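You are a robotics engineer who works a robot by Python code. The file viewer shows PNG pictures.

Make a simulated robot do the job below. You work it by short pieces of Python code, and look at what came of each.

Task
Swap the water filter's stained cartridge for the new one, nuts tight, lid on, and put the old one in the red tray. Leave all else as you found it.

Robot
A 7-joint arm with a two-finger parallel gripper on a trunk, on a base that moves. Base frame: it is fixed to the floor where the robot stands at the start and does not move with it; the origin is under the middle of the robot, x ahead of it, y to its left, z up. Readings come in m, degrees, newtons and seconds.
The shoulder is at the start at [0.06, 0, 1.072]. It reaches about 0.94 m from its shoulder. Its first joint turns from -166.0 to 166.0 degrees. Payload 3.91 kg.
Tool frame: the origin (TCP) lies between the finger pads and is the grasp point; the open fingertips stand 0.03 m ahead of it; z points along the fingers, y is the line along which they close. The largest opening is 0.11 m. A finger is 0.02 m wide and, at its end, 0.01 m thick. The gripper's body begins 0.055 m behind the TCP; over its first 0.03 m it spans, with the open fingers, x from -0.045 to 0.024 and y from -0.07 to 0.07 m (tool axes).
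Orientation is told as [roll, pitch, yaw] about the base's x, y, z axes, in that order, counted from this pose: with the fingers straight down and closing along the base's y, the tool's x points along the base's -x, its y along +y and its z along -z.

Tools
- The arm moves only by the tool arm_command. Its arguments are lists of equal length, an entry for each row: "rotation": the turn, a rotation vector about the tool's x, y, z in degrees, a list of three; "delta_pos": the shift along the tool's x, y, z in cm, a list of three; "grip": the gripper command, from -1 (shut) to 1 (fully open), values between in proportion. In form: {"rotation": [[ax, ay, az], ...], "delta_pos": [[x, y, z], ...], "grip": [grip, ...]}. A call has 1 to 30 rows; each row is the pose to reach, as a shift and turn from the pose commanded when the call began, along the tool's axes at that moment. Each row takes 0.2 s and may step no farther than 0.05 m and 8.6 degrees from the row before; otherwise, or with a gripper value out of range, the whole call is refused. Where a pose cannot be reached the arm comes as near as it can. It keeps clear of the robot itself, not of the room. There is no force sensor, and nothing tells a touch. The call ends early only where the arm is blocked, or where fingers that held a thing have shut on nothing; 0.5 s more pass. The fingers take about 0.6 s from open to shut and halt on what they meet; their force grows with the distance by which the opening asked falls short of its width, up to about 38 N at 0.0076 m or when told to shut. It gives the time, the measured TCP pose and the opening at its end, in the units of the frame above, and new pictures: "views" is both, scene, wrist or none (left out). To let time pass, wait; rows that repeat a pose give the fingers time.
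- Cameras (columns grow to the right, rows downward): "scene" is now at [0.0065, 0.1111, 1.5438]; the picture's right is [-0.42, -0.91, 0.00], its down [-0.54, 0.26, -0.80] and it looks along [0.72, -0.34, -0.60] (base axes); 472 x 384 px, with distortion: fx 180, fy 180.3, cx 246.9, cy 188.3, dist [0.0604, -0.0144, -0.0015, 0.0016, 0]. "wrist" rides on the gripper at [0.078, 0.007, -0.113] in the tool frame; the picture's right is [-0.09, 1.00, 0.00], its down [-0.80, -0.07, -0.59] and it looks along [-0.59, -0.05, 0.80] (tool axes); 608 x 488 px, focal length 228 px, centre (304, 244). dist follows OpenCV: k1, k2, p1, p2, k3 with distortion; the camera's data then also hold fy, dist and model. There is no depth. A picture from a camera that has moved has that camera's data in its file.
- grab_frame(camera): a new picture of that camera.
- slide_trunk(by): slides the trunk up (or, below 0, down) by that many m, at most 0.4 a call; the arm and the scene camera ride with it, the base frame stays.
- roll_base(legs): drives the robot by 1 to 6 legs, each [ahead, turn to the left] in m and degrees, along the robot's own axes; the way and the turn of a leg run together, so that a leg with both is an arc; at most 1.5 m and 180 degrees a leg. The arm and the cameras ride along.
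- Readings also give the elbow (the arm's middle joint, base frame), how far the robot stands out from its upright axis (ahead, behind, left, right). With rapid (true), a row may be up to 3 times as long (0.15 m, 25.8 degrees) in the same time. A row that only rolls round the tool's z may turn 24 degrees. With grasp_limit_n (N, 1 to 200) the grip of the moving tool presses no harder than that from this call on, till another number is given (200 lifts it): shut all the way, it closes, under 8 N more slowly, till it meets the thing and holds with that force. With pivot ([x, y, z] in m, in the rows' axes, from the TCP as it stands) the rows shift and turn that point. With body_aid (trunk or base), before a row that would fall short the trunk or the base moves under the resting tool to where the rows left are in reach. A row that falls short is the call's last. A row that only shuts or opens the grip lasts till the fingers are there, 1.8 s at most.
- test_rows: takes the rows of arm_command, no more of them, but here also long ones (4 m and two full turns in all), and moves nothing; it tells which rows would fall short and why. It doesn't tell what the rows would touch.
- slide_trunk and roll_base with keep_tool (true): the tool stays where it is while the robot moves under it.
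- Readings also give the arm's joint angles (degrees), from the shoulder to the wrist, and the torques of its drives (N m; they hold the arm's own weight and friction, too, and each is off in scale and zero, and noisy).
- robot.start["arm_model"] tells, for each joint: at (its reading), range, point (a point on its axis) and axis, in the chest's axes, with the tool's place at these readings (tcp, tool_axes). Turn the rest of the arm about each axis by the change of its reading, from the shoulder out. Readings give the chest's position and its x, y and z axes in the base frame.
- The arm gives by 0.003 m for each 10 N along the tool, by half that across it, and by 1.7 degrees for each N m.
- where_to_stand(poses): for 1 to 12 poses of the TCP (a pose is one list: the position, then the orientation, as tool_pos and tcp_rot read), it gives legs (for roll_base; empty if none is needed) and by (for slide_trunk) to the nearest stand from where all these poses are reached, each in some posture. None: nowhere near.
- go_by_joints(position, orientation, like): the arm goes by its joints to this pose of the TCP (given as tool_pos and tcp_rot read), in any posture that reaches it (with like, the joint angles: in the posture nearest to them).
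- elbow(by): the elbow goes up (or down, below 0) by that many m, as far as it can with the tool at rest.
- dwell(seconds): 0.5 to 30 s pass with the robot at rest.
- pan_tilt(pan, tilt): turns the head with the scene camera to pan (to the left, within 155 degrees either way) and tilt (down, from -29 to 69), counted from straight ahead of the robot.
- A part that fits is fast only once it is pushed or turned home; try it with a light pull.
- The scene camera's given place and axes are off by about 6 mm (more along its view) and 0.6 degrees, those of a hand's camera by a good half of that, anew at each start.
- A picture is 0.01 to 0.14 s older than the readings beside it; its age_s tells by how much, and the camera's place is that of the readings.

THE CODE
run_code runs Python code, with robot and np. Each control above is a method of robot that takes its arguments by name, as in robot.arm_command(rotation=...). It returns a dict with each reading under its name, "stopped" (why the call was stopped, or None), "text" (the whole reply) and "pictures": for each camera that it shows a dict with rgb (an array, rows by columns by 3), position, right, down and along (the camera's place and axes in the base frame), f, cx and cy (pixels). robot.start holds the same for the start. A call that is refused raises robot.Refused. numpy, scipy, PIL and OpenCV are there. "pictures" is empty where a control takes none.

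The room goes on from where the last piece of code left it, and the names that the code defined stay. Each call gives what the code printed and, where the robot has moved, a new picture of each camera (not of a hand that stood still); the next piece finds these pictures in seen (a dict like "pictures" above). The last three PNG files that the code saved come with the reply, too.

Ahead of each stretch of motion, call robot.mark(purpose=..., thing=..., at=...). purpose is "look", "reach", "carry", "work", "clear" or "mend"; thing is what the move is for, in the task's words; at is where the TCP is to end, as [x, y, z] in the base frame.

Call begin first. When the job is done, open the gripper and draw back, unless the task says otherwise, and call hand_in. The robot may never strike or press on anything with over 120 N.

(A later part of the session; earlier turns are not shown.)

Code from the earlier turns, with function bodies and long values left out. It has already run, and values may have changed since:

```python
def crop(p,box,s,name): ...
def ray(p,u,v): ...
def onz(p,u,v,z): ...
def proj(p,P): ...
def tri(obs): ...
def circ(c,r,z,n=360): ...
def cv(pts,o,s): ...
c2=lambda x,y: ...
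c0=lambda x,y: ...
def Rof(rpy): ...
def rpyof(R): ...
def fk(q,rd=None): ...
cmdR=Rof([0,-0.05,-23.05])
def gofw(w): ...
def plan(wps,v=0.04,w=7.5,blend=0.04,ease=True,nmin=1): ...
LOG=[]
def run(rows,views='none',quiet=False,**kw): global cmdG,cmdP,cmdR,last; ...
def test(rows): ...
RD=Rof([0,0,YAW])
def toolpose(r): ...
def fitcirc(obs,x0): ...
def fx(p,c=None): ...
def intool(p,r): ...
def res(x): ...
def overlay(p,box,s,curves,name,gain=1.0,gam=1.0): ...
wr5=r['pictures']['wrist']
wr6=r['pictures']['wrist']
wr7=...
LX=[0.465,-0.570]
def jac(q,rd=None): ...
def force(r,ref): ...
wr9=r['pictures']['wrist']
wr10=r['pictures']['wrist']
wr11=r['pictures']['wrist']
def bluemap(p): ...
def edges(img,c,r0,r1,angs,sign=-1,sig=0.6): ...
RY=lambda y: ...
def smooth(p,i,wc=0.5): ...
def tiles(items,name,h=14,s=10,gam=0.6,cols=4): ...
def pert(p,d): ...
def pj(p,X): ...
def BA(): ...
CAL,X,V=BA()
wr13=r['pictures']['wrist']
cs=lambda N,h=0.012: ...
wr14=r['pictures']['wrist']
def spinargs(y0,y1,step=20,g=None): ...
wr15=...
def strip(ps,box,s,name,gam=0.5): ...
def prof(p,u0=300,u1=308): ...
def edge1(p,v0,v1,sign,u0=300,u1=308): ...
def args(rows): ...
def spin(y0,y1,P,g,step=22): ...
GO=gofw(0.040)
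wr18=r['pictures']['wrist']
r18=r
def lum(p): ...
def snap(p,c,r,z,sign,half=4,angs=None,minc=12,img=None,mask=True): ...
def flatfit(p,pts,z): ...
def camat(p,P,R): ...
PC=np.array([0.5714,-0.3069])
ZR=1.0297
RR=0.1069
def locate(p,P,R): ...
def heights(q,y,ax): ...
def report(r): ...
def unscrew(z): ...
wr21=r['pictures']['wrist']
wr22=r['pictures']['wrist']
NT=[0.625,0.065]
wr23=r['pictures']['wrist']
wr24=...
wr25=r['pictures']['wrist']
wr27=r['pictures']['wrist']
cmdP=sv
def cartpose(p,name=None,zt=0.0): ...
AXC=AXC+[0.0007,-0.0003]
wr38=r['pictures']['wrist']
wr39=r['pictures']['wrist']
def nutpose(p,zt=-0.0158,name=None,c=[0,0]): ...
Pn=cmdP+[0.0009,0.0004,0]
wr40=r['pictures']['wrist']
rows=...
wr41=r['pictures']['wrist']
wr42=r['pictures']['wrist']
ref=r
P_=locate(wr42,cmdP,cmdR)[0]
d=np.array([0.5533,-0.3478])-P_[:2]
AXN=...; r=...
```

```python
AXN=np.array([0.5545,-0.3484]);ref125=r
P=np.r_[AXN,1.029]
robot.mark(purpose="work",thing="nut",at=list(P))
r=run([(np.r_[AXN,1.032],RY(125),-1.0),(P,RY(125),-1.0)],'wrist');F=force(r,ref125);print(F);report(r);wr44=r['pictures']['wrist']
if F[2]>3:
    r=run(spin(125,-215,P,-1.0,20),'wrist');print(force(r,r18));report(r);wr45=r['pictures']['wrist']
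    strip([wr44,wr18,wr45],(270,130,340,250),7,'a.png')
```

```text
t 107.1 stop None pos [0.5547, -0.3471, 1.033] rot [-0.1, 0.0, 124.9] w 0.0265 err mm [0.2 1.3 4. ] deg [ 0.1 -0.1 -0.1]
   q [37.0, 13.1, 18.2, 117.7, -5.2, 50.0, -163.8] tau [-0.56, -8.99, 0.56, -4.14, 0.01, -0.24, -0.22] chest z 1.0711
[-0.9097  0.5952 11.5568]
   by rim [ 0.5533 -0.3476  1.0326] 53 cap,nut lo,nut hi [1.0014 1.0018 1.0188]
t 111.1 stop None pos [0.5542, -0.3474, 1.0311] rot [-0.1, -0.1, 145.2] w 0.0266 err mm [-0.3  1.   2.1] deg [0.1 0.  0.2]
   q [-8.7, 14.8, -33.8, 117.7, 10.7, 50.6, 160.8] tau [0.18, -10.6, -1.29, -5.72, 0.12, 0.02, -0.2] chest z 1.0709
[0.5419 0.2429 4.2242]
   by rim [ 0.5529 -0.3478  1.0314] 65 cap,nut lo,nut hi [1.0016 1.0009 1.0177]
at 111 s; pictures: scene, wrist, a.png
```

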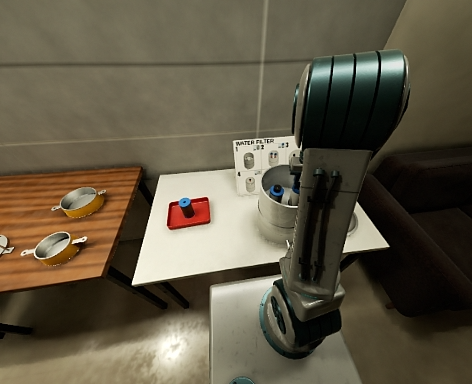

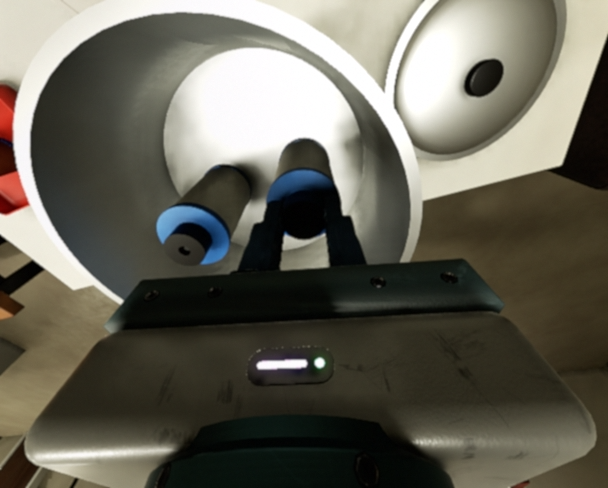

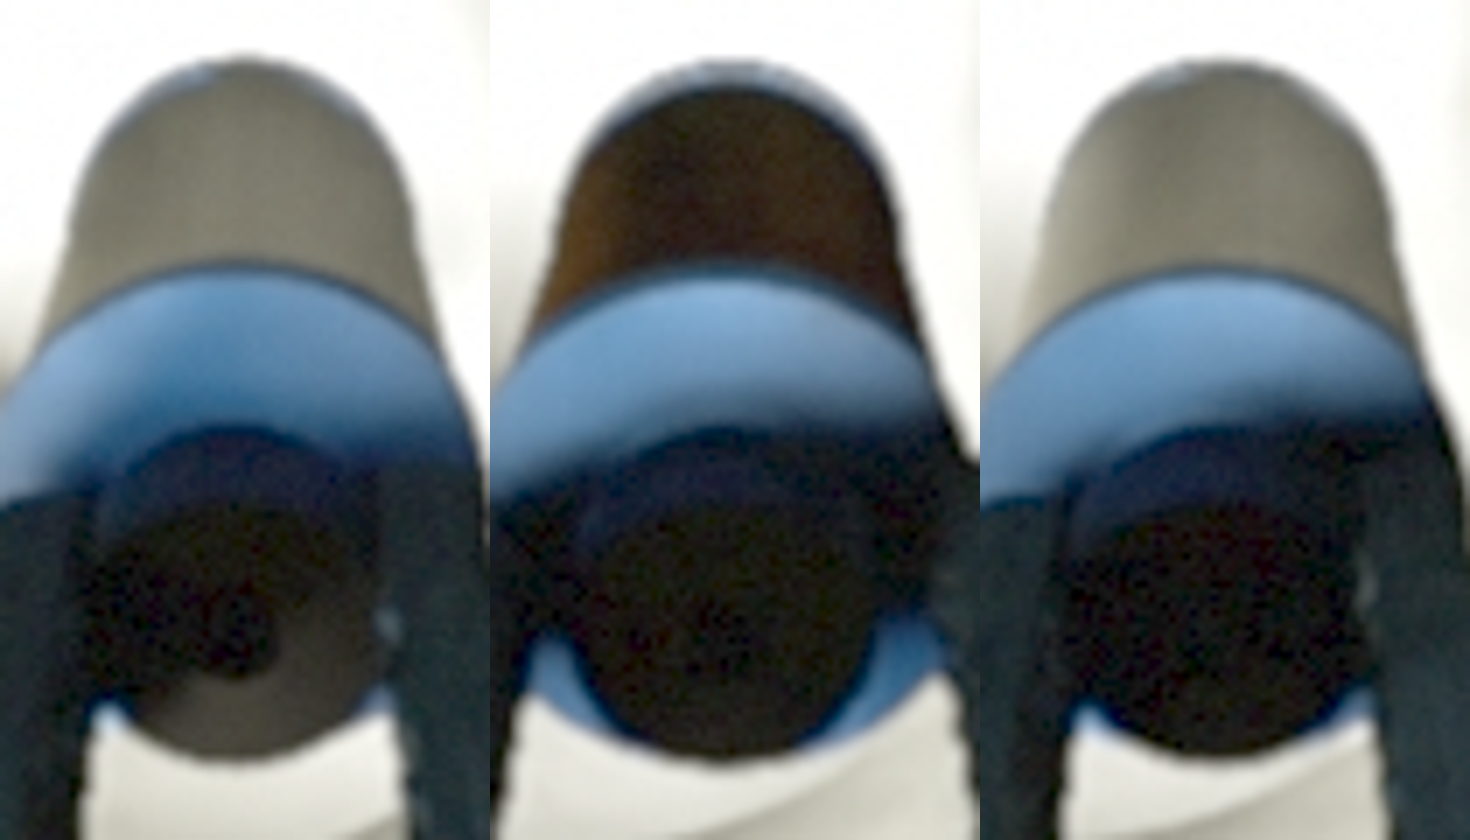

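```python
r=run([(np.r_[AXN,1.032],RY(-215),-1.0),(np.r_[AXN,1.0345],RY(-215),-1.0)],'wrist');F=force(r,r18);print(F);P_=report(r)
def screw(z,y1=-215,step=22):
    P=np.r_[AXN,z]
    r=run([(P,RY(-215),-1.0),(P,RY(-215),GO)]+spin(-215,125,P,GO,23),'wrist');report(r)
    assert not r['stopped']
    P2=P-[0,0,0.0012]
    r=run([(P,RY(125),-1.0),(P2,RY(125),-1.0)]+spin(125,y1,P2,-1.0,step),'wrist');report(r)
    return r
if P_[2]<1.0325:
    r=screw(1.0310);wr46=r['pictures']['wrist']
    strip([wr18,wr45,wr46],(270,130,340,250),7,'a.png')
```

```text
t 111.7 stop None pos [0.5543, -0.3474, 1.0311] rot [-0.1, -0.2, 145.1] w 0.0266 err mm [-0.2  1.  -3.4] deg [0.2 0.1 0.1]
   q [-8.9, 14.6, -33.8, 117.8, 10.6, 50.7, 161.0] tau [0.55, -16.04, -1.43, -9.26, 0.26, 0.1, -0.25] chest z 1.0705
[ 0.3495 -0.3771 -9.0083]
   by rim [ 0.553  -0.3479  1.0314] 65 cap,nut lo,nut hi [1.0012 1.0006 1.0175]
t 115.9 stop None pos [0.5541, -0.3471, 1.0307] rot [0.3, -0.1, 125.4] w 0.0403 err mm [-0.4  1.3 -0.3] deg [-0.1  0.3  0.4]
   q [35.0, 13.0, 16.2, 117.8, -5.0, 50.0, -164.4] tau [-0.17, -14.07, 0.65, -6.92, 0.26, -0.08, -0.21] chest z 1.0708
   by rim [ 0.5528 -0.3477  1.0302] 54 cap,nut lo,nut hi [1.0003 1.0003 1.0172]
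t 120.4 stop None pos [0.5548, -0.3483, 1.0296] rot [0.2, 0.0, 145.0] w 0.0278 err mm [ 0.3  0.1 -0.2] deg [-0.2  0.1  0. ]
   q [-10.3, 15.0, -35.4, 118.0, 11.1, 50.2, 160.7] tau [-0.3, -12.13, -1.07, -6.97, 0.18, 0.04, -0.21] chest z 1.0708
   by rim [ 0.5529 -0.3478  1.0292] 47 cap,nut lo,nut hi [1.     0.9986 1.0155]
at 120 s; pictures: scene, wrist, a.png
```

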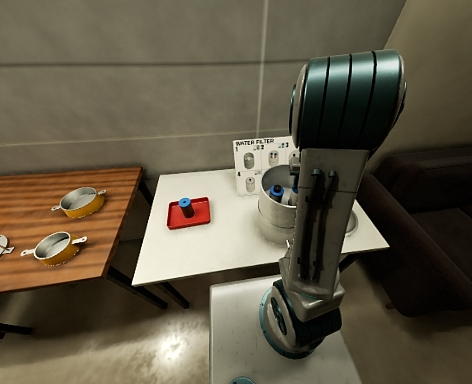

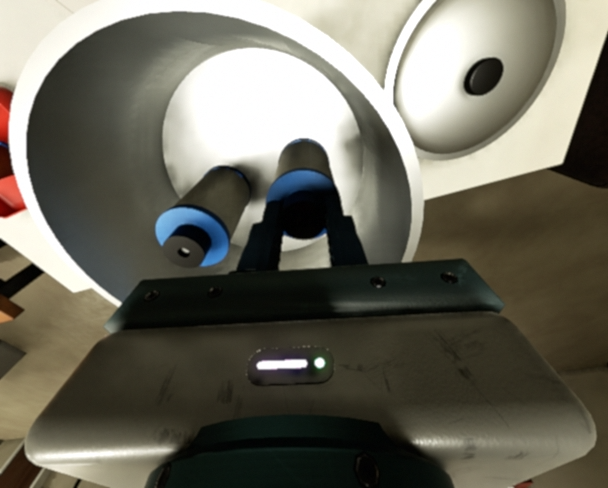

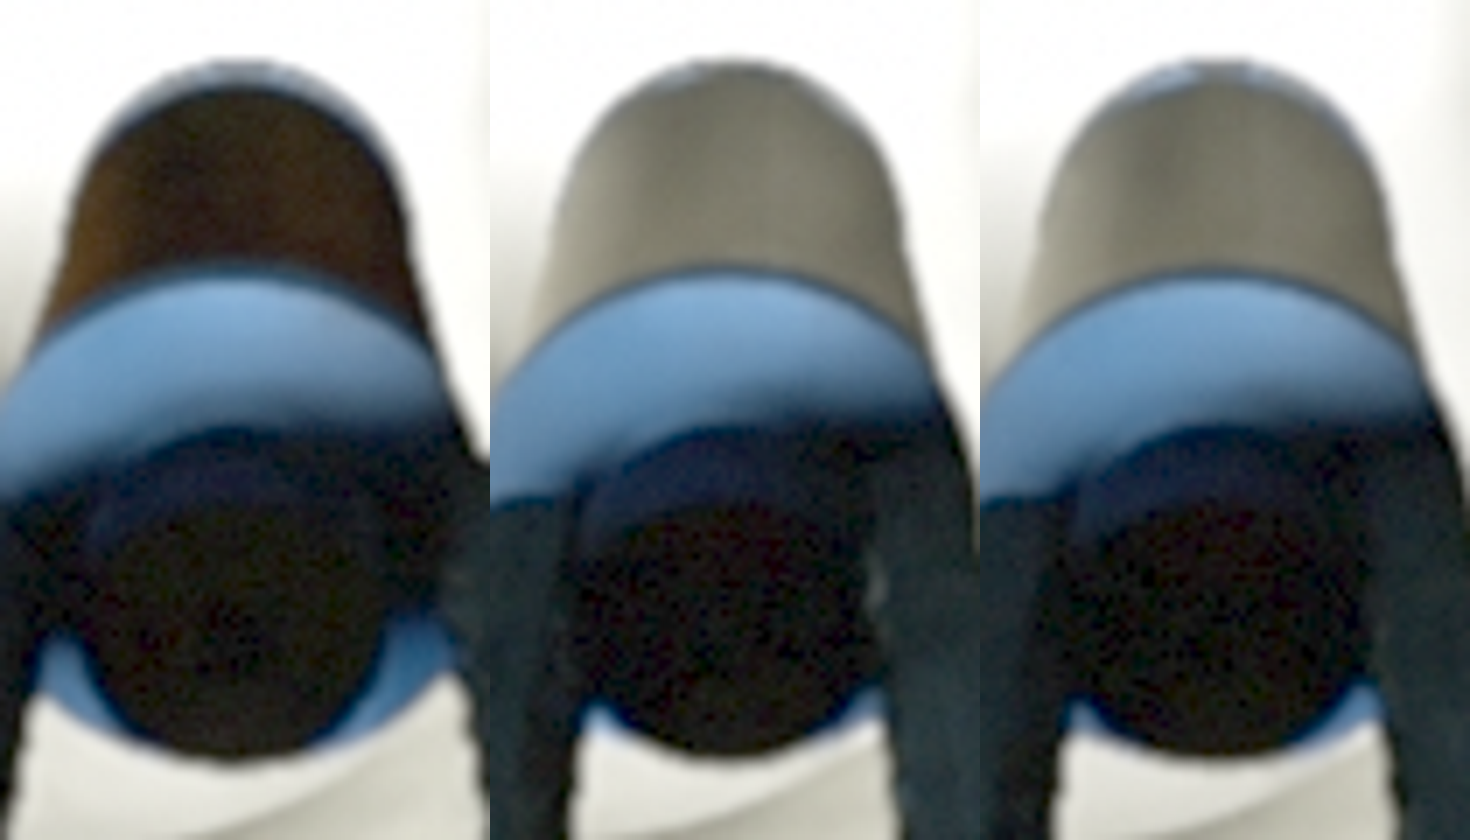

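```python
P=np.r_[AXN,1.0298]
r=run([(P,RY(-215),GO)]+spin(-215,125,P,GO,23),'wrist');report(r)
P2=P-[0,0,0.001]
r=run([(P,RY(125),-1.0),(P2,RY(125),-1.0)]+spin(125,-45,P2,-1.0,20),'wrist',grasp_limit_n=18);report(r);wr47=r['pictures']['wrist'];YN=-45
if abs(r['joint torques'][6]+0.24)<0.12 and not r['stopped']:
    r=run(spin(-45,-215,P2,-1.0,20),'wrist');report(r);YN=-215
wr48=r['pictures']['wrist']
strip([wr15,wr47],(260,70,500,260),3,'a.png')
strip([wr46,wr48],(140,120,380,290),3,'b.png')
```

```text
t 124.4 stop None pos [0.553, -0.3472, 1.03] rot [0.3, 0.0, 125.3] w 0.0398 err mm [-1.5  1.2  0.2] deg [-0.2  0.2  0.3]
   q [34.3, 13.1, 15.5, 117.9, -4.9, 49.6, -164.4] tau [0.27, -12.99, 1.11, -6.75, 0.16, -0.04, -0.19] chest z 1.0708
   by rim [ 0.5534 -0.3479  1.0292] 54 cap,nut lo,nut hi [1.0007 0.999  1.0159]
t 127.8 stop None pos [0.5555, -0.3498, 1.0285] rot [-0.1, -0.2, -44.8] w 0.0262 err mm [ 1.  -1.4 -0.3] deg [-0.2 -0.1  0.2]
   q [12.6, 12.8, -9.1, 118.0, 2.5, 49.1, -1.5] tau [-0.44, -12.17, -0.33, -4.98, 0.12, 0.57, -0.26] chest z 1.0708
   by rim [ 0.5541 -0.3489  1.029 ] 33 cap,nut lo,nut hi [0.9966 0.9985 1.0151]
t 130.1 stop None pos [0.5538, -0.3492, 1.0296] rot [-0.1, -0.3, 145.1] w 0.0262 err mm [-0.7 -0.8  0.8] deg [0.3 0.2 0.1]
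   q [-10.8, 15.5, -36.3, 117.9, 12.0, 50.3, 159.6] tau [-0.52, -12.59, -1.23, -7.09, 0.26, -0.1, -0.17] chest z 1.0708
   by rim [ 0.5533 -0.3481  1.0285] 64 cap,nut lo,nut hi [1.0013 0.9991 1.0161]
at 130 s; pictures: scene, wrist, a.png, b.png
```

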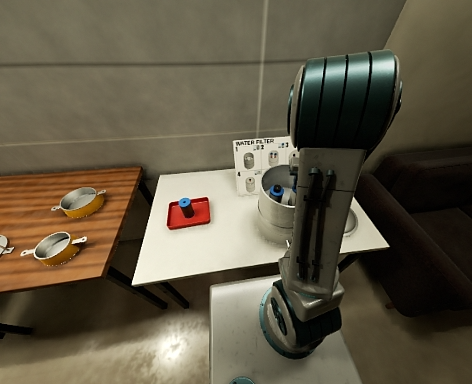

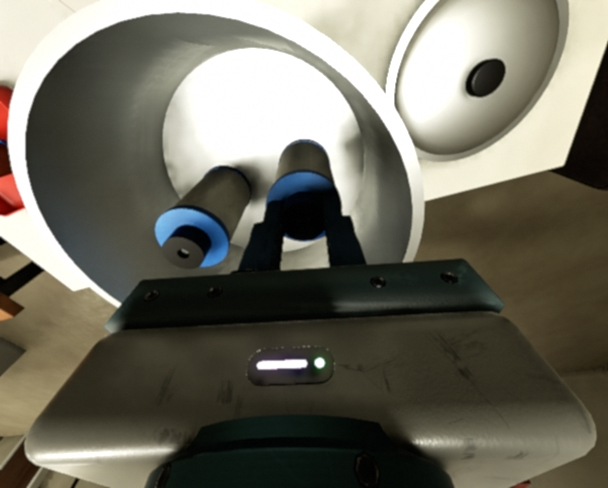

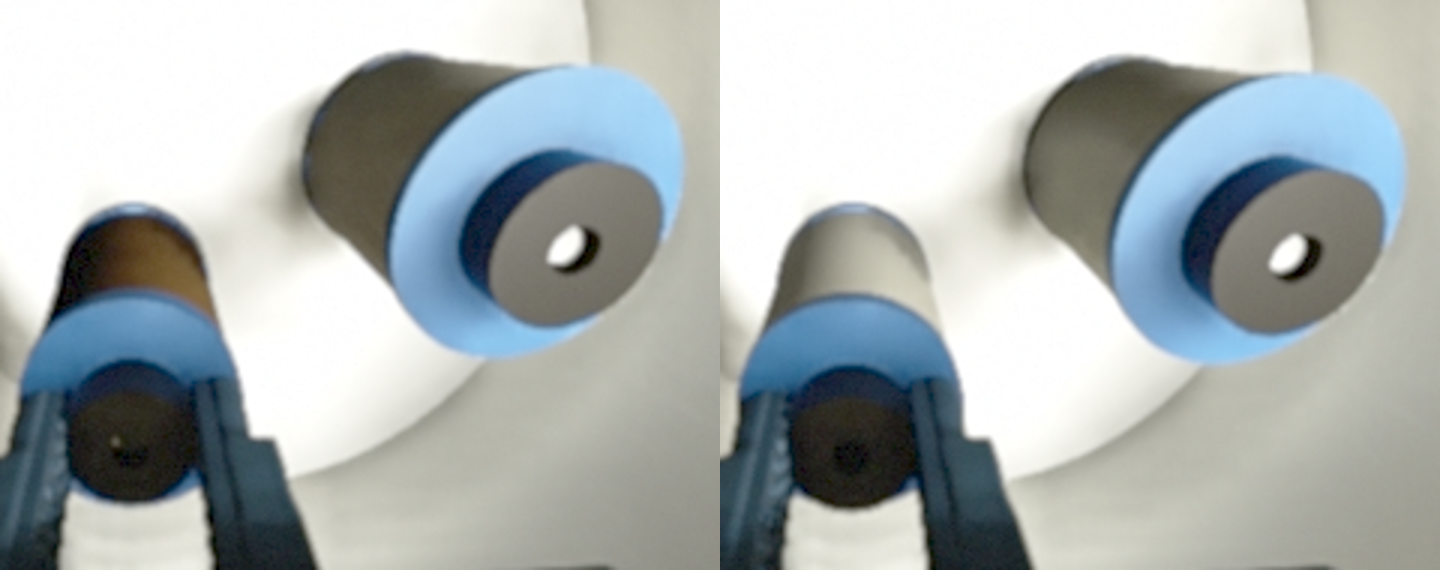

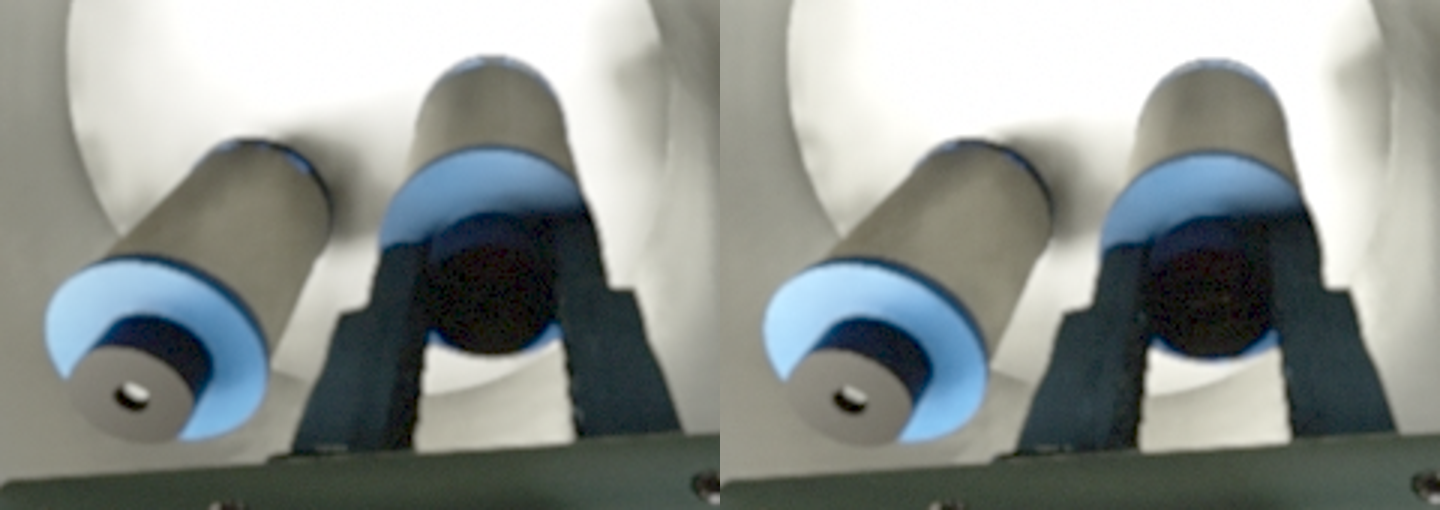

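```python
P=np.r_[AXN,1.0288]
r=run([(P,RY(-215),GO)]+spin(-215,45,P,GO,23),'wrist');report(r)
def potturn(r):
    y=r['tcp_rot'][2];q=camat(r['pictures']['wrist'],np.array(r['tool_pos']),RY(y));pts=snap(q,PC,RR,ZR,1,half=8)
    if len(pts)<15: return 99
    c=flatfit(q,pts,ZR)[0];return round(float(np.linalg.norm(c[:2]-PC)*1000),1)
YN=0
r=run([(P,RY(45),-1.0)]+spin(45,YN,P,-1.0,16),'wrist');print('pot off mm',potturn(r))
while abs(r['joint torques'][6]+0.24)<0.15 and potturn(r)<4 and YN>-90 and not r['stopped']:
    r=run([(P,RY(YN-11),-1.0),(P,RY(YN-22),-1.0)],'wrist');YN-=22;print('pot off mm',potturn(r))
report(r);wr49=r['pictures']['wrist']
```

```text
t 133.5 stop None pos [0.5535, -0.3488, 1.0294] rot [0.1, 0.0, 45.3] w 0.0402 err mm [-1.  -0.4  0.6] deg [0.1 0.1 0.3]
   q [24.1, 12.8, 3.7, 118.0, -1.1, 49.3, -88.0] tau [-0.17, -13.3, 0.62, -7.14, 0.12, -0.06, -0.23] chest z 1.0708
   by rim [ 0.5537 -0.3477  1.0284] 40 cap,nut lo,nut hi [0.9985 0.9987 1.0157]
t 135.7 stop None pos [0.5541, -0.3493, 1.0299] rot [0.1, -0.1, 0.3] w 0.0273 err mm [-0.4 -0.9  1.1] deg [ 0.1 -0.1  0.3]
   q [18.5, 12.8, -2.7, 118.0, 0.9, 49.3, -45.0] tau [-0.23, -13.28, -0.46, -5.91, 0.1, 0.51, -0.24] chest z 1.0708
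pot off mm 0.9
t 136.5 stop None pos [0.554, -0.3494, 1.0298] rot [0.2, -0.1, -21.8] w 0.0273 err mm [-0.5 -1.   1. ] deg [ 0.1 -0.2  0.2]
   q [15.7, 12.8, -5.8, 118.0, 2.0, 49.2, -23.9] tau [0.31, -13.4, -0.23, -5.55, 0.34, 0.7, -0.3] chest z 1.0708
pot off mm 1.3
t 137.2 stop None pos [0.5539, -0.3494, 1.0297] rot [0.3, -0.2, -43.4] w 0.0273 err mm [-0.6 -1.   0.9] deg [ 0.1 -0.4  0.6]
   q [13.0, 12.8, -8.9, 118.1, 2.9, 49.1, -3.1] tau [-0.08, -13.46, -0.71, -5.86, 0.02, 0.58, -0.18] chest z 1.0708
pot off mm 1.2
t 137.9 stop None pos [0.5539, -0.3494, 1.0297] rot [0.2, -0.2, -66.2] w 0.0273 err mm [-0.6 -1.   0.9] deg [-0.1 -0.3 -0.2]
   q [10.0, 12.9, -12.3, 118.1, 3.7, 49.1, 18.7] tau [-0.27, -13.51, -0.87, -5.56, 0.09, 0.72, -0.28] chest z 1.0708
pot off mm 0.9
t 138.6 stop None pos [0.5539, -0.3494, 1.0296] rot [0.2, -0.1, -88.1] w 0.0273 err mm [-0.6 -1.   0.8] deg [-0.1 -0.2 -0.1]
   q [7.0, 13.1, -15.5, 118.1, 4.5, 49.2, 39.9] tau [0.21, -13.66, -0.97, -6.02, 0.16, 0.53, -0.21] chest z 1.0708
pot off mm 0.8
t 139.3 stop None pos [0.5538, -0.3493, 1.0295] rot [0.2, -0.1, -109.9] w 0.0273 err mm [-0.7 -0.9  0.7] deg [-0.2 -0.2  0.1]
   q [4.1, 13.3, -18.8, 118.1, 5.5, 49.2, 60.8] tau [-0.16, -12.83, -1.08, -5.99, 0.11, 0.75, -0.22] chest z 1.0708
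pot off mm 0.5
   by rim [ 0.5538 -0.3491  1.0282] 44 cap,nut lo,nut hi [0.9704 0.9979 1.0147]
at 139 s; pictures: scene, wrist
```

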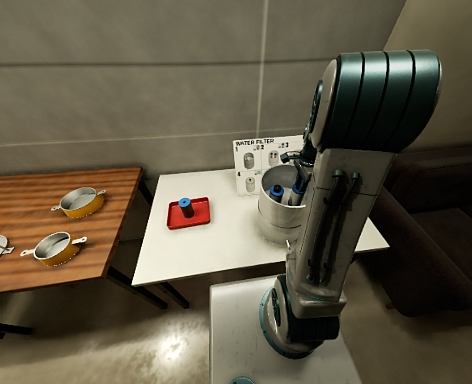

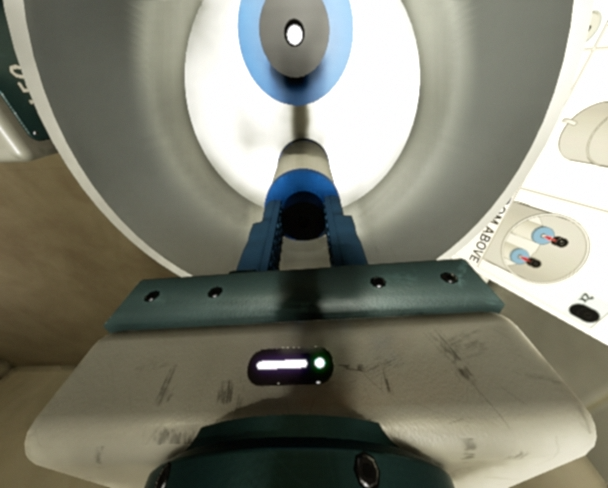

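```python
while abs(r['joint torques'][6]+0.24)<0.15 and potturn(r)<4 and YN>-210 and not r['stopped']:
    r=run([(P,RY(YN-13.5),-1.0),(P,RY(YN-27),-1.0)],'wrist');YN-=27;print('pot off mm',potturn(r));report(r)
wr50=r['pictures']['wrist'];print(YN)
strip([wr14,wr48,wr50],(270,130,340,250),7,'a.png')
```

```text
t 140.0 stop None pos [0.5538, -0.3493, 1.0294] rot [-0.1, -0.1, -137.0] w 0.0273 err mm [-0.7 -0.9  0.6] deg [ 0.   0.1 -0. ]
   q [0.4, 13.8, -23.1, 118.0, 6.9, 49.4, 86.6] tau [-0.42, -13.06, -1.13, -7.2, 0.03, -0.07, -0.22] chest z 1.0708
pot off mm 0.2
   by rim [ 0.5534 -0.3492  1.028 ] 41 cap,nut lo,nut hi [1.0011 0.9987 1.0157]
t 140.9 stop None pos [0.5538, -0.3493, 1.0293] rot [0.0, -0.2, -164.3] w 0.0273 err mm [-0.7 -0.9  0.5] deg [-0.1  0.2 -0.3]
   q [-3.5, 14.3, -27.5, 118.0, 8.4, 49.7, 112.3] tau [-0.4, -12.74, -1.15, -7.44, 0.28, -0.1, -0.19] chest z 1.0708
pot off mm 0.1
   by rim [ 0.5531 -0.3488  1.0278] 37 cap,nut lo,nut hi [1.0017 0.9987 1.0157]
t 141.6 stop None pos [0.5538, -0.3492, 1.0292] rot [0.1, -0.1, 169.2] w 0.0273 err mm [-0.7 -0.8  0.4] deg [-0.1  0.1  0.2]
   q [-7.5, 14.9, -32.2, 118.0, 10.1, 49.9, 137.4] tau [-0.21, -12.81, -1.17, -7.26, 0.17, -0.15, -0.2] chest z 1.0708
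pot off mm 0.1
   by rim [ 0.5532 -0.3484  1.0278] 36 cap,nut lo,nut hi [1.001  0.9983 1.0154]
t 142.5 stop None pos [0.5541, -0.3494, 1.0292] rot [0.0, 0.0, 142.5] w 0.028 err mm [-0.4 -1.   0.4] deg [0.  0.  0.5]
   q [-9.5, 15.3, -34.6, 117.9, 11.2, 50.1, 163.0] tau [0.16, -12.61, -1.28, -7.36, 0.54, 0.0, 0.02] chest z 1.0708
pot off mm 0.0
   by rim [ 0.5537 -0.3483  1.0279] 63 cap,nut lo,nut hi [1.0005 0.9974 1.015 ]
-218
at 143 s; pictures: scene, wrist, a.png
```

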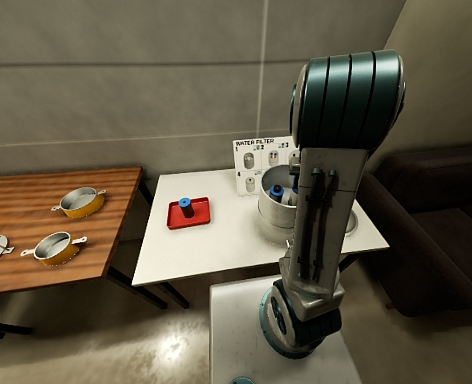

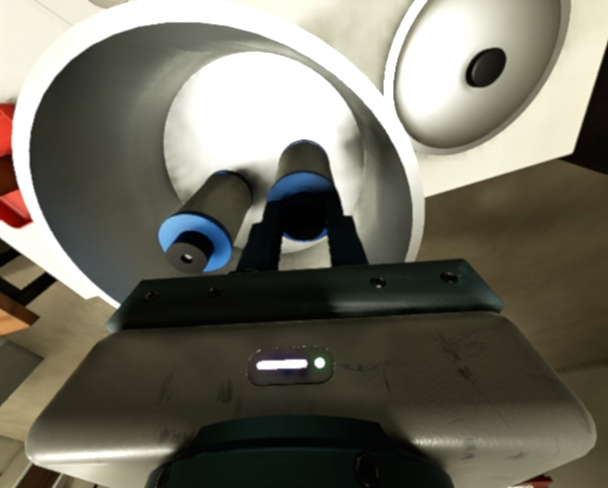

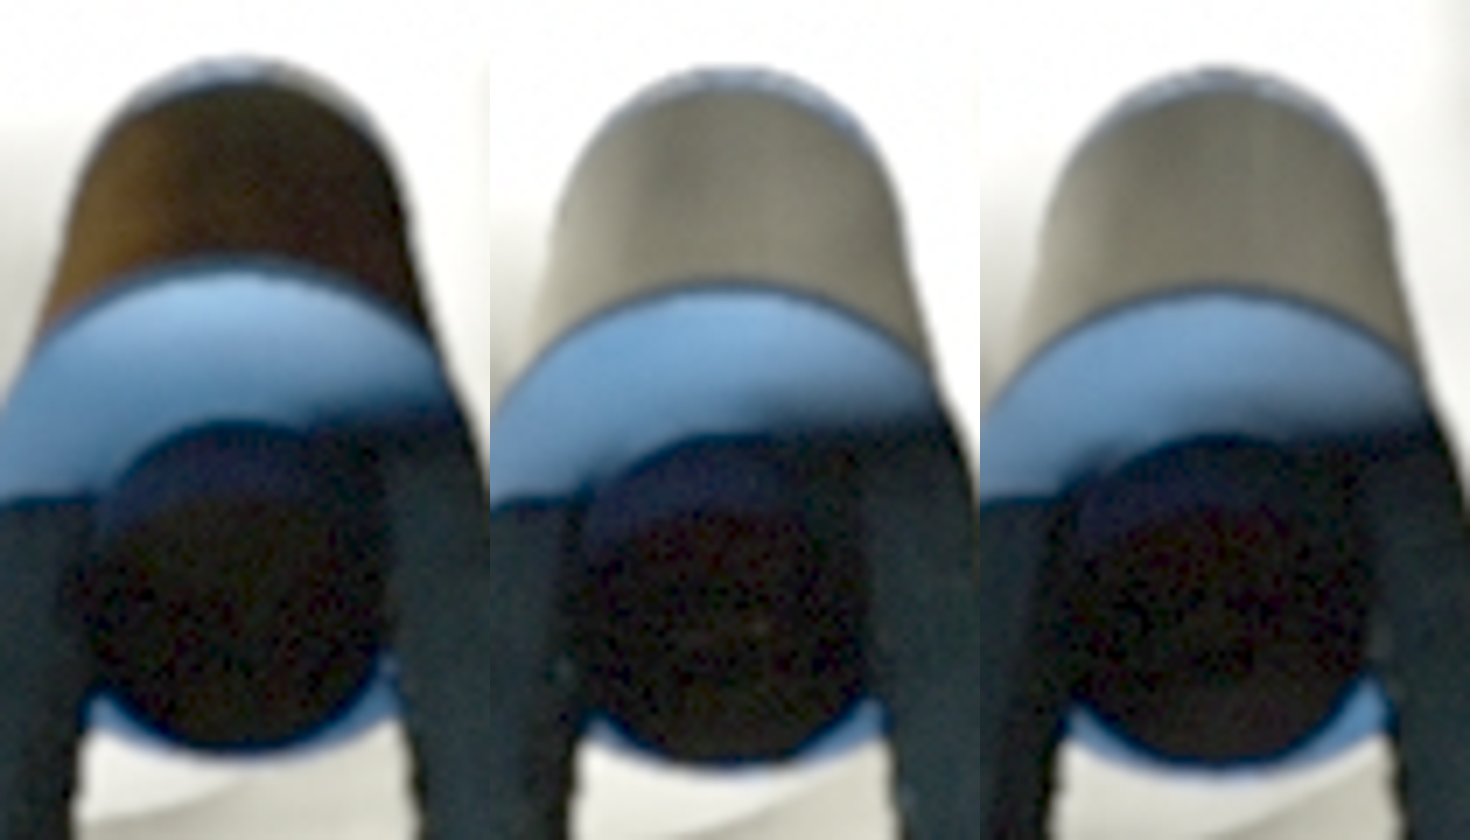

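```python
rows=[(P,RY(-218),-1.0)]+[(P,RY(y),-1.0) for y in(-222,-227,-232,-237)]
t=robot.test_rows(**args(rows))['text'];print(t)
if 'every row' in t:
    r=run(rows,'wrist',grasp_limit_n=200);YN=-237;print('pot off mm',potturn(r));report(r)
# second nut, from rim-located views
obs=[(V['wr11'],424.6,84.0),(V['wr12'],194.1,206.2),(V['wr13'],*cv([(236,571)],(130,130),5.5)[0]),(V['wr15'],*cv([(995,284)],(230,90),4.5)[0])]
q=locate(wr49,np.array([0.5538,-0.3493,1.0295]),RY(-109.9))[1];obs.append((q,294.3,33.2))
print(tri(obs));print(tri([(V['wr11'],330.5,153.6),(V['wr12'],302.6,192.9)]))
for o in obs: print(onz(*o,1.0125))
```

```text
every row is in reach
t 143.9 stop None pos [0.5535, -0.3487, 1.0294] rot [-0.1, -0.1, 123.2] w 0.027 err mm [-1.  -0.3  0.6] deg [ 0.1 -0.   0.2]
   q [-26.4, 20.4, -55.8, 118.1, 21.6, 52.3, 172.4] tau [-0.13, -11.37, -2.68, -7.34, 0.2, 0.04, -0.07] chest z 1.0721
pot off mm 0.2
   by rim [ 0.5533 -0.3475  1.0283] 52 cap,nut lo,nut hi [1.001  0.9983 1.0159]
(array([ 0.5891, -0.2654,  1.0133]), [0.0003, 0.0003, 0.0004, 0.0003, 0.0004])
(array([ 0.5535, -0.3484,  1.011 ]), [0.0003, 0.0003])
[ 0.5892 -0.2653  1.0125]
[ 0.5893 -0.2649  1.0125]
[ 0.5888 -0.264   1.0125]
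[ 0.5895 -0.265   1.0125]
[ 0.5894 -0.2656  1.0125]
at 144 s; pictures: scene, wrist
```

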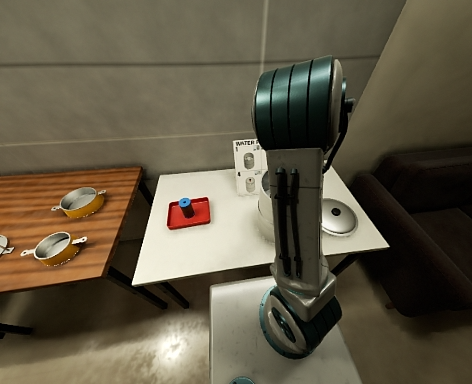

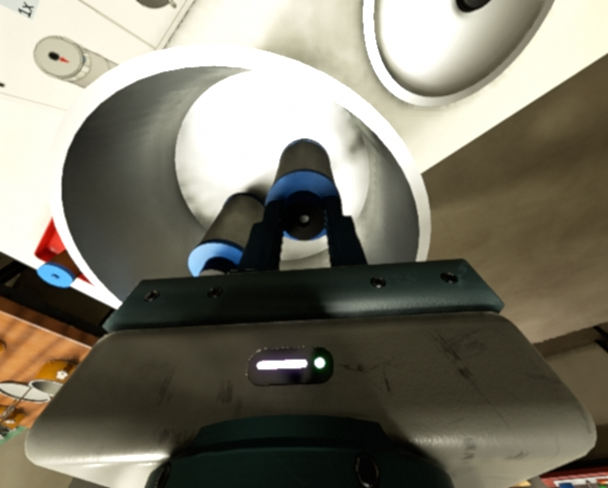

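```python
r=run([(P,RY(-237),GO)]+spin(-237,-135,P,GO,22),'wrist');report(r)
YN=-155
r=run([(P,RY(-135),-1.0),(P,RY(-143),-1.0),(P,RY(-151),-1.0),(P,RY(-155),-1.0)],'wrist');print('pot off mm',potturn(r));report(r)
if r['joint torques'][6]<0.2 and potturn(r)<3:
    r=run([(P,RY(-163),-1.0),(P,RY(-171),-1.0),(P,RY(-175),-1.0)],'wrist');YN=-175;print('pot off mm',potturn(r));report(r)
```

```text
t 146.0 stop None pos [0.5533, -0.3495, 1.0277] rot [0.1, 0.2, -134.7] w 0.0403 err mm [-1.2 -1.1 -1.1] deg [ 0.1 -0.2  0.3]
   q [-10.9, 15.4, -36.5, 118.1, 12.2, 50.1, 79.2] tau [-0.32, -12.25, -1.5, -7.54, 0.23, 0.12, -0.18] chest z 1.072
   by rim [ 0.5529 -0.3489  1.0286] 39 cap,nut lo,nut hi [0.9997 0.9977 1.0157]
t 147.4 stop None pos [0.5554, -0.3483, 1.0287] rot [0.0, 0.1, -154.6] w 0.0262 err mm [ 0.9  0.1 -0.1] deg [ 0.  -0.1  0.4]
   q [-14.1, 16.1, -40.2, 118.0, 13.6, 50.3, 97.8] tau [1.32, -12.26, -2.36, -5.72, 0.03, 0.58, 0.01] chest z 1.072
pot off mm 1.6
   by rim [ 0.5537 -0.3487  1.0284] 37 cap,nut lo,nut hi [1.0006 0.998  1.0154]
t 148.4 stop None pos [0.5552, -0.3483, 1.0287] rot [0.1, 0.2, -173.3] w 0.0261 err mm [ 0.7  0.1 -0.1] deg [-0.1 -0.2  1.7]
   q [-17.2, 16.7, -43.9, 118.2, 15.1, 50.4, 115.1] tau [0.66, -12.42, -2.36, -5.23, 0.59, 0.55, 0.65] chest z 1.072
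pot off mm 1.6
   by rim [ 0.5534 -0.3487  1.0282] 36 cap,nut lo,nut hi [1.0009 0.9982 1.0155]
at 148 s; pictures: scene, wrist
```

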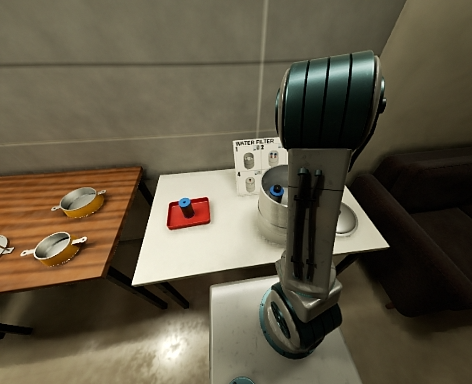

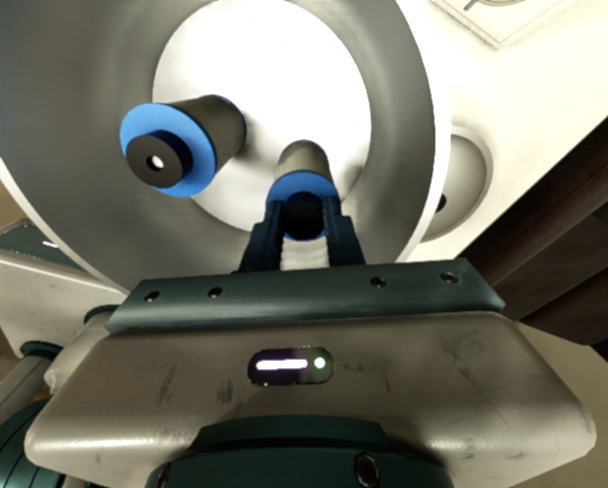

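```python
robot.mark(purpose="clear",thing="nut",at=[*AXN,1.06])
r=run([(P,RY(-175),GO)],'none')
AX2=np.array([0.5898,-0.2655]);P2=np.r_[AX2,1.0292]
robot.mark(purpose="reach",thing="second nut",at=list(P2))
rows=plan([([*AXN,1.062],RY(-150),gofw(0.044)),([*AX2,1.062],RY(-105),None),(P2,RY(-80),None)],v=0.02,w=8,blend=0.012)
print([np.round(p,3).tolist() for p,_,_ in rows])
r=run(rows,'wrist');wr51=r['pictures']['wrist'];ref=r
print(locate(wr51,np.array(r['tool_pos']),RY(r['tcp_rot'][2]))[0]);
strip([wr13,wr49,wr51],(270,130,340,250),7,'a.png')
for p in(wr13,wr49,wr51):print('cap near',edge1(p,160,176,1),'nut near',edge1(p,184,196,-1),'nut far',edge1(p,230,245,1))
```

```text
t 149.1 stop None pos [0.5551, -0.3481, 1.0286] rot [-0.2, -0.2, -174.9] w 0.0401 err mm [ 0.6  0.3 -0.2] deg [0.2 0.2 0.1]
   q [-17.4, 17.1, -44.2, 117.9, 15.2, 51.0, 116.6] tau [-0.01, -11.79, -1.62, -7.2, 0.18, 0.03, -0.18] chest z 1.072
[[0.554, -0.348, 1.034], [0.554, -0.348, 1.045], [0.554, -0.348, 1.055], [0.557, -0.343, 1.062], [0.563, -0.329, 1.062], [0.569, -0.314, 1.062], [0.575, -0.3, 1.062], [0.581, -0.285, 1.062], [0.587, -0.271, 1.062], [0.59, -0.266, 1.055], [0.59, -0.266, 1.045], [0.59, -0.266, 1.034], [0.59, -0.266, 1.029]]
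t 152.0 stop None pos [0.5886, -0.2645, 1.0292] rot [-0.2, -0.1, -80.0] w 0.0431 err mm [-1.2  1.   0. ] deg [-0.1  0.2 -0. ]
   q [-16.2, 10.9, -26.8, 122.2, 6.2, 48.3, 42.6] tau [0.02, -11.79, -0.08, -6.92, 0.24, -0.04, -0.27] chest z 1.072
[ 0.5883 -0.2655  1.0285]
cap near 168.85 nut near 188.65 nut far 237.85
cap near 165.1 nut near 190.8 nut far 239.8
cap near 165.7 nut near 191.2 nut far 240.45
at 152 s; pictures: scene, wrist, a.png
```

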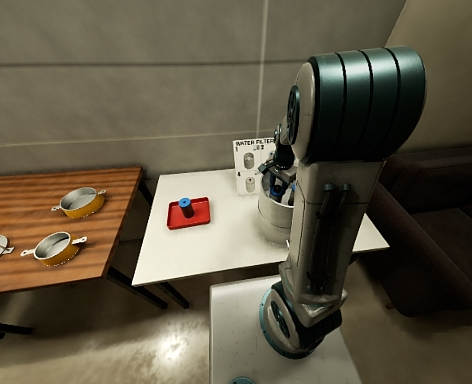

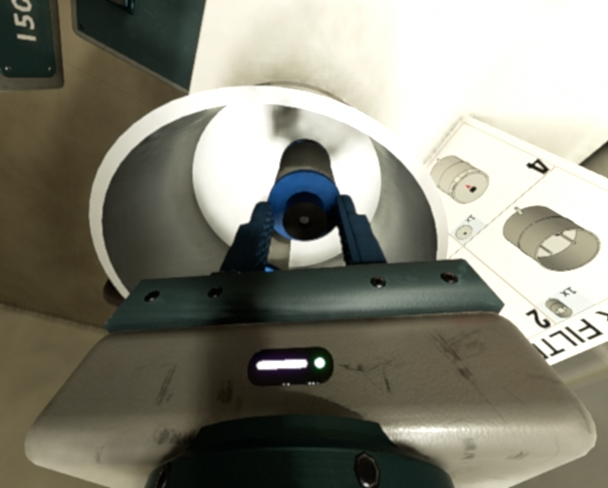

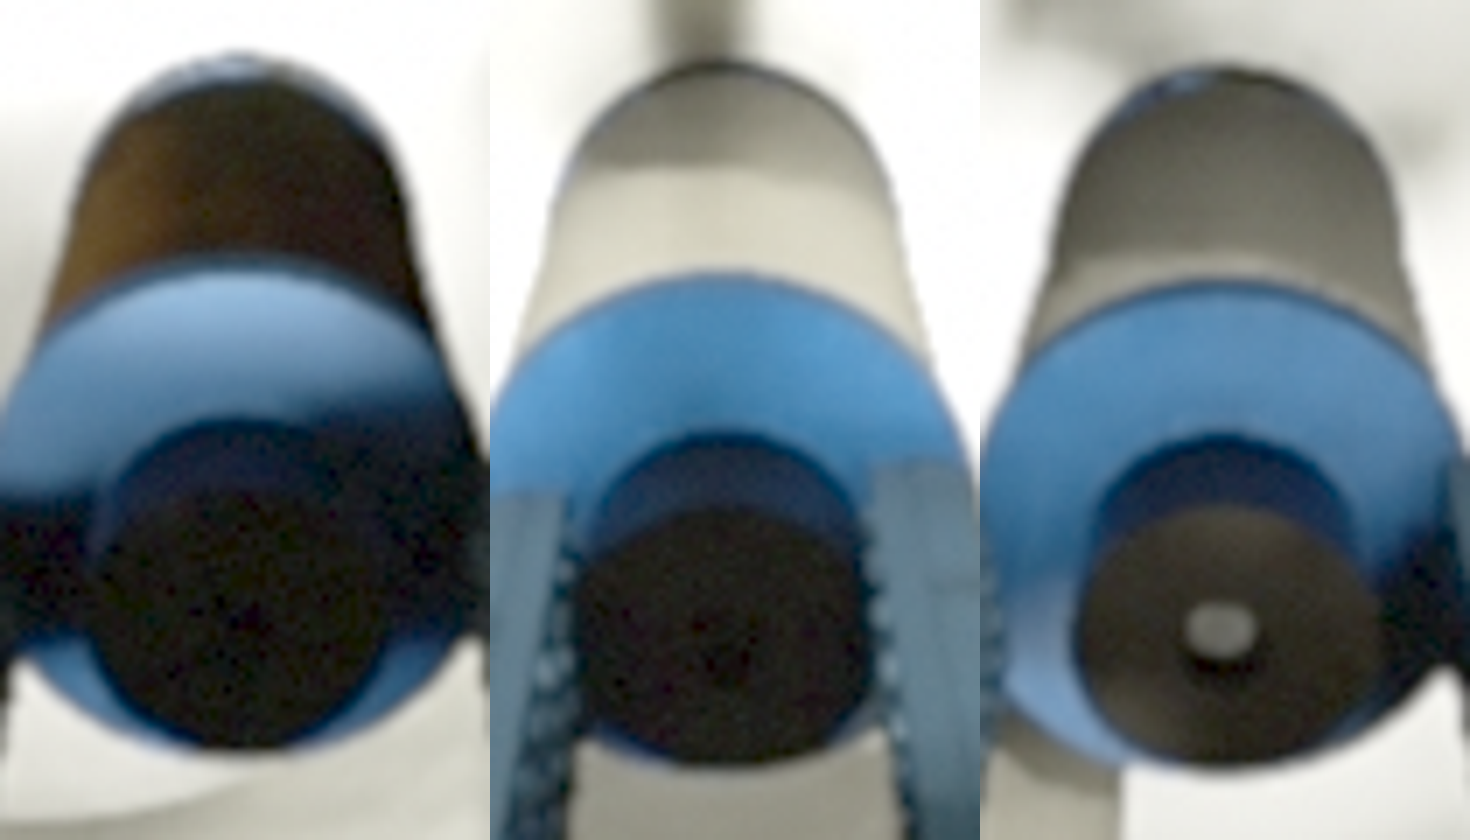

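```python
P2=P2+[0.0007,-0.0004,0]
robot.mark(purpose="work",thing="second nut",at=list(P2))
r=run([(P2,RY(-80),gofw(0.036)),(P2,RY(-80),-1.0),(P2,RY(-85),-1.0),(P2,RY(-90),-1.0)],'wrist');YN=-90;print('pot off mm',potturn(r))
while r['joint torques'][6]<0.3 and potturn(r)<3 and YN>-125 and not r['stopped']:
    r=run([(P2,RY(YN-8),-1.0),(P2,RY(YN-15),-1.0)],'wrist');YN-=15;print('pot off mm',potturn(r))
```

```text
t 153.6 stop None pos [0.5885, -0.2654, 1.0308] rot [-0.1, 0.0, -89.4] w 0.026 err mm [-2.   0.5  1.6] deg [-0.   0.1  0.6]
   q [-17.1, 11.1, -27.9, 121.9, 6.7, 48.5, 51.4] tau [0.42, -12.08, -0.5, -7.94, 0.61, -0.52, -0.13] chest z 1.072
pot off mm 1.8
t 154.3 stop None pos [0.5884, -0.2653, 1.0308] rot [-0.1, -0.1, -104.0] w 0.0258 err mm [-2.1  0.6  1.6] deg [-0.1  0.1  1. ]
   q [-18.8, 11.2, -29.8, 122.0, 7.3, 48.5, 65.5] tau [0.07, -11.28, -1.27, -7.45, 0.42, 0.25, 0.32] chest z 1.072
pot off mm 1.9
at 154 s; pictures: scene, wrist
```

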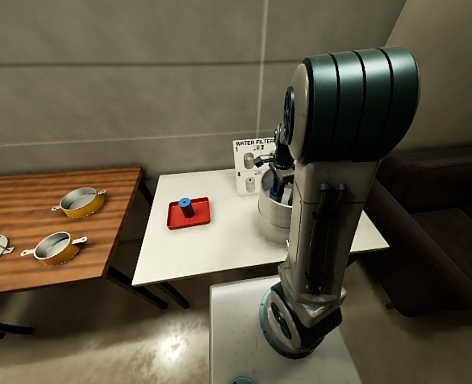

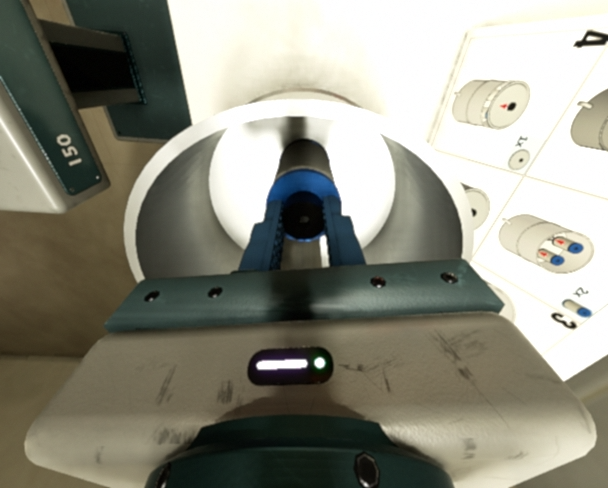

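```python
robot.mark(purpose="clear",thing="second nut",at=[*AX2,1.10])
r=run([(P2,RY(YN),GO)],'none')
robot.mark(purpose="reach",thing="water filter lid",at=LX+[0.802])
rows=plan([([*P2[:2],1.105],RY(-90),gofw(0.046)),([0.54,-0.375,1.125],RY(-55),gofw(0.058))],v=0.036,w=8,blend=0.035)
r=run(rows,'both');wr52=r['pictures']['wrist'];print('pot off',potturn(r))
q=fx(smooth(wr52,len(LOG)-1,0.3));print(flatfit(q,snap(q,PC,RR,ZR,1,half=8),ZR))
strip([wr11,wr52],(295,35,460,185),4.5,'a.png',gam=0.6)
```

```text
t 154.8 stop None pos [0.5885, -0.2653, 1.0308] rot [-0.1, -0.1, -104.9] w 0.0398 err mm [-2.   0.6  1.6] deg [-0.1  0.1  0.1]
   q [-18.9, 11.2, -30.0, 122.0, 7.3, 48.5, 66.5] tau [-0.45, -11.85, -0.85, -7.27, 0.19, -0.03, -0.22] chest z 1.072
t 156.8 stop None pos [0.5384, -0.3748, 1.126] rot [-0.3, 0.2, -54.9] w 0.057 err mm [-1.6  0.2  1. ] deg [-0.   0.4  0.1]
   q [-4.7, 8.5, -32.5, 107.7, 4.9, 65.4, 2.3] tau [-0.54, -12.19, -0.35, -8.07, 0.1, -0.04, -0.27] chest z 1.072
pot off 1.1
(array([ 0.5715, -0.3076,  0.1065]), np.float64(9.513889530828864e-05))
at 157 s; pictures: scene, wrist, a.png
```

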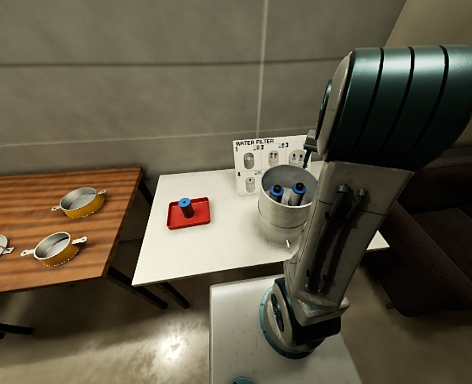

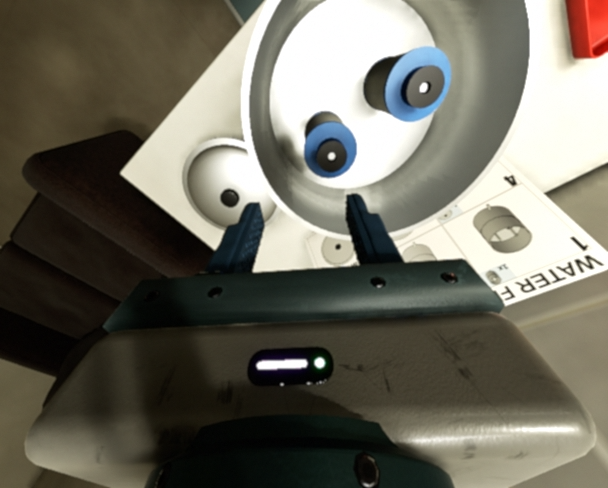

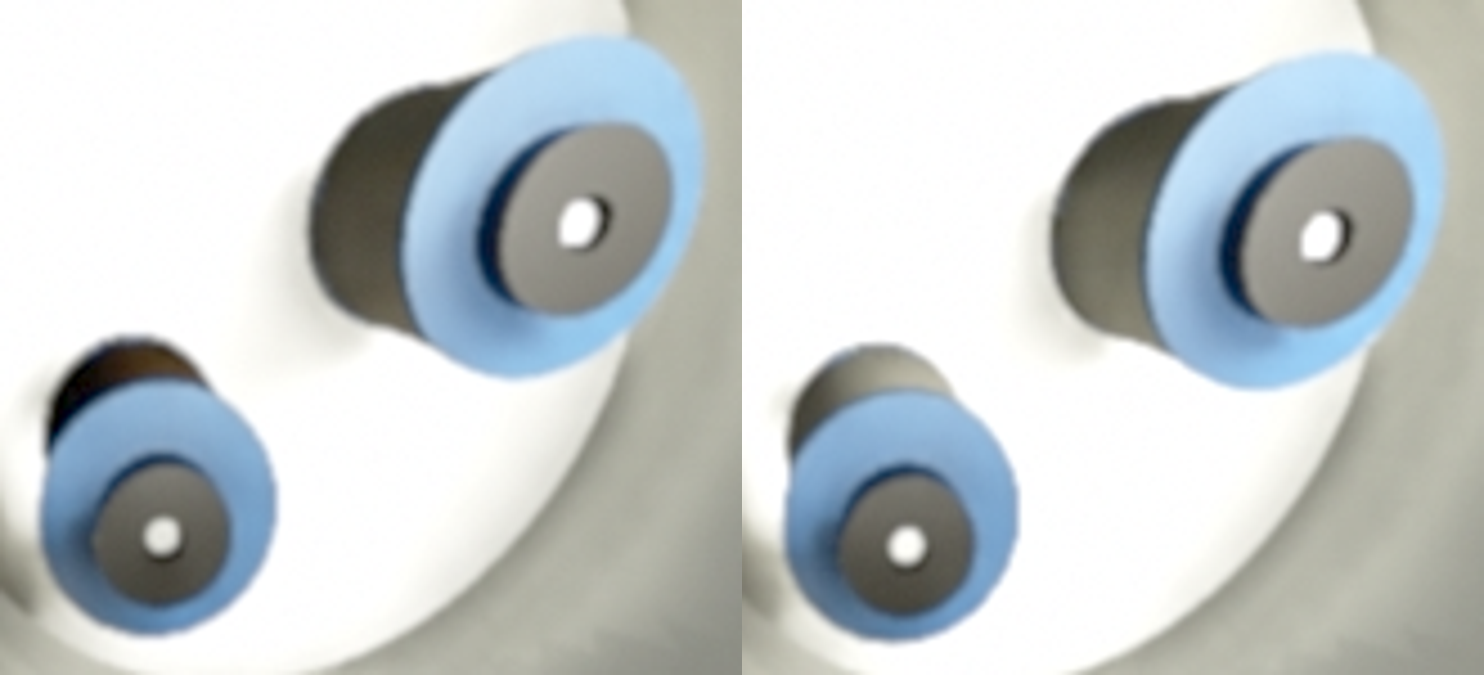

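```python
LG=[0.4660,-0.5703]
rows=plan([([0.485,-0.53,1.125],RY(-30),None),(LG+[0.89],RD,None),(LG+[0.83],RD,None)],v=0.044,blend=0.07)
rows+=[(np.r_[LG,z],RD,gofw(0.058)) for z in(0.813,0.802)]
r=run(rows,'wrist');wr53=r['pictures']['wrist']
def lidpose(p):
    q=camat(p,np.zeros(3),RY(0));z=-0.0525
    pts=snap(q,[-0.001,0],0.1025,z,1,half=6);a=flatfit(q,pts,z)
    print('lid ring mm',a[0]*1000,len(pts),round(a[1]*1000,2),'knob near',edge1(p,178,195,-1),'far',edge1(p,238,254,1));return a[0]
for p in(wr5,wr6,wr7,wr9,wr10,wr53):lidpose(p)
strip([wr10,wr53],(240,160,370,270),5.5,'a.png',gam=0.6)
```

```text
t 160.0 stop None pos [0.4642, -0.5707, 0.8] rot [0.2, -0.2, -22.9] w 0.057 err mm [-1.8 -0.4 -2. ] deg [ 0.1 -0.3  0.1]
   q [31.0, 53.7, -19.6, 94.5, 27.4, 36.6, -65.5] tau [0.07, -24.04, -2.39, -5.26, 0.21, -0.07, -0.31] chest z 1.0718
lid ring mm [ -0.2975  -1.4979 103.4184] 82 0.22 knob near 184.5 far 245.5
lid ring mm [  0.4904  -0.3094 103.5464] 87 0.23 knob near 185.2 far 246.3
lid ring mm [  0.5409  -0.3063 103.5483] 87 0.23 knob near 185.25 far 246.25
lid ring mm [  0.2411  -0.4231 103.4679] 73 0.21 knob near 180.45 far 246.4
lid ring mm [  0.5633  -0.4644 104.1718] 72 0.84 knob near 180.85 far 247.25
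lid ring mm [  0.2114   0.263  104.1758] 65 0.19 knob near 179.55 far 246.75
at 160 s; pictures: scene, wrist, a.png
```

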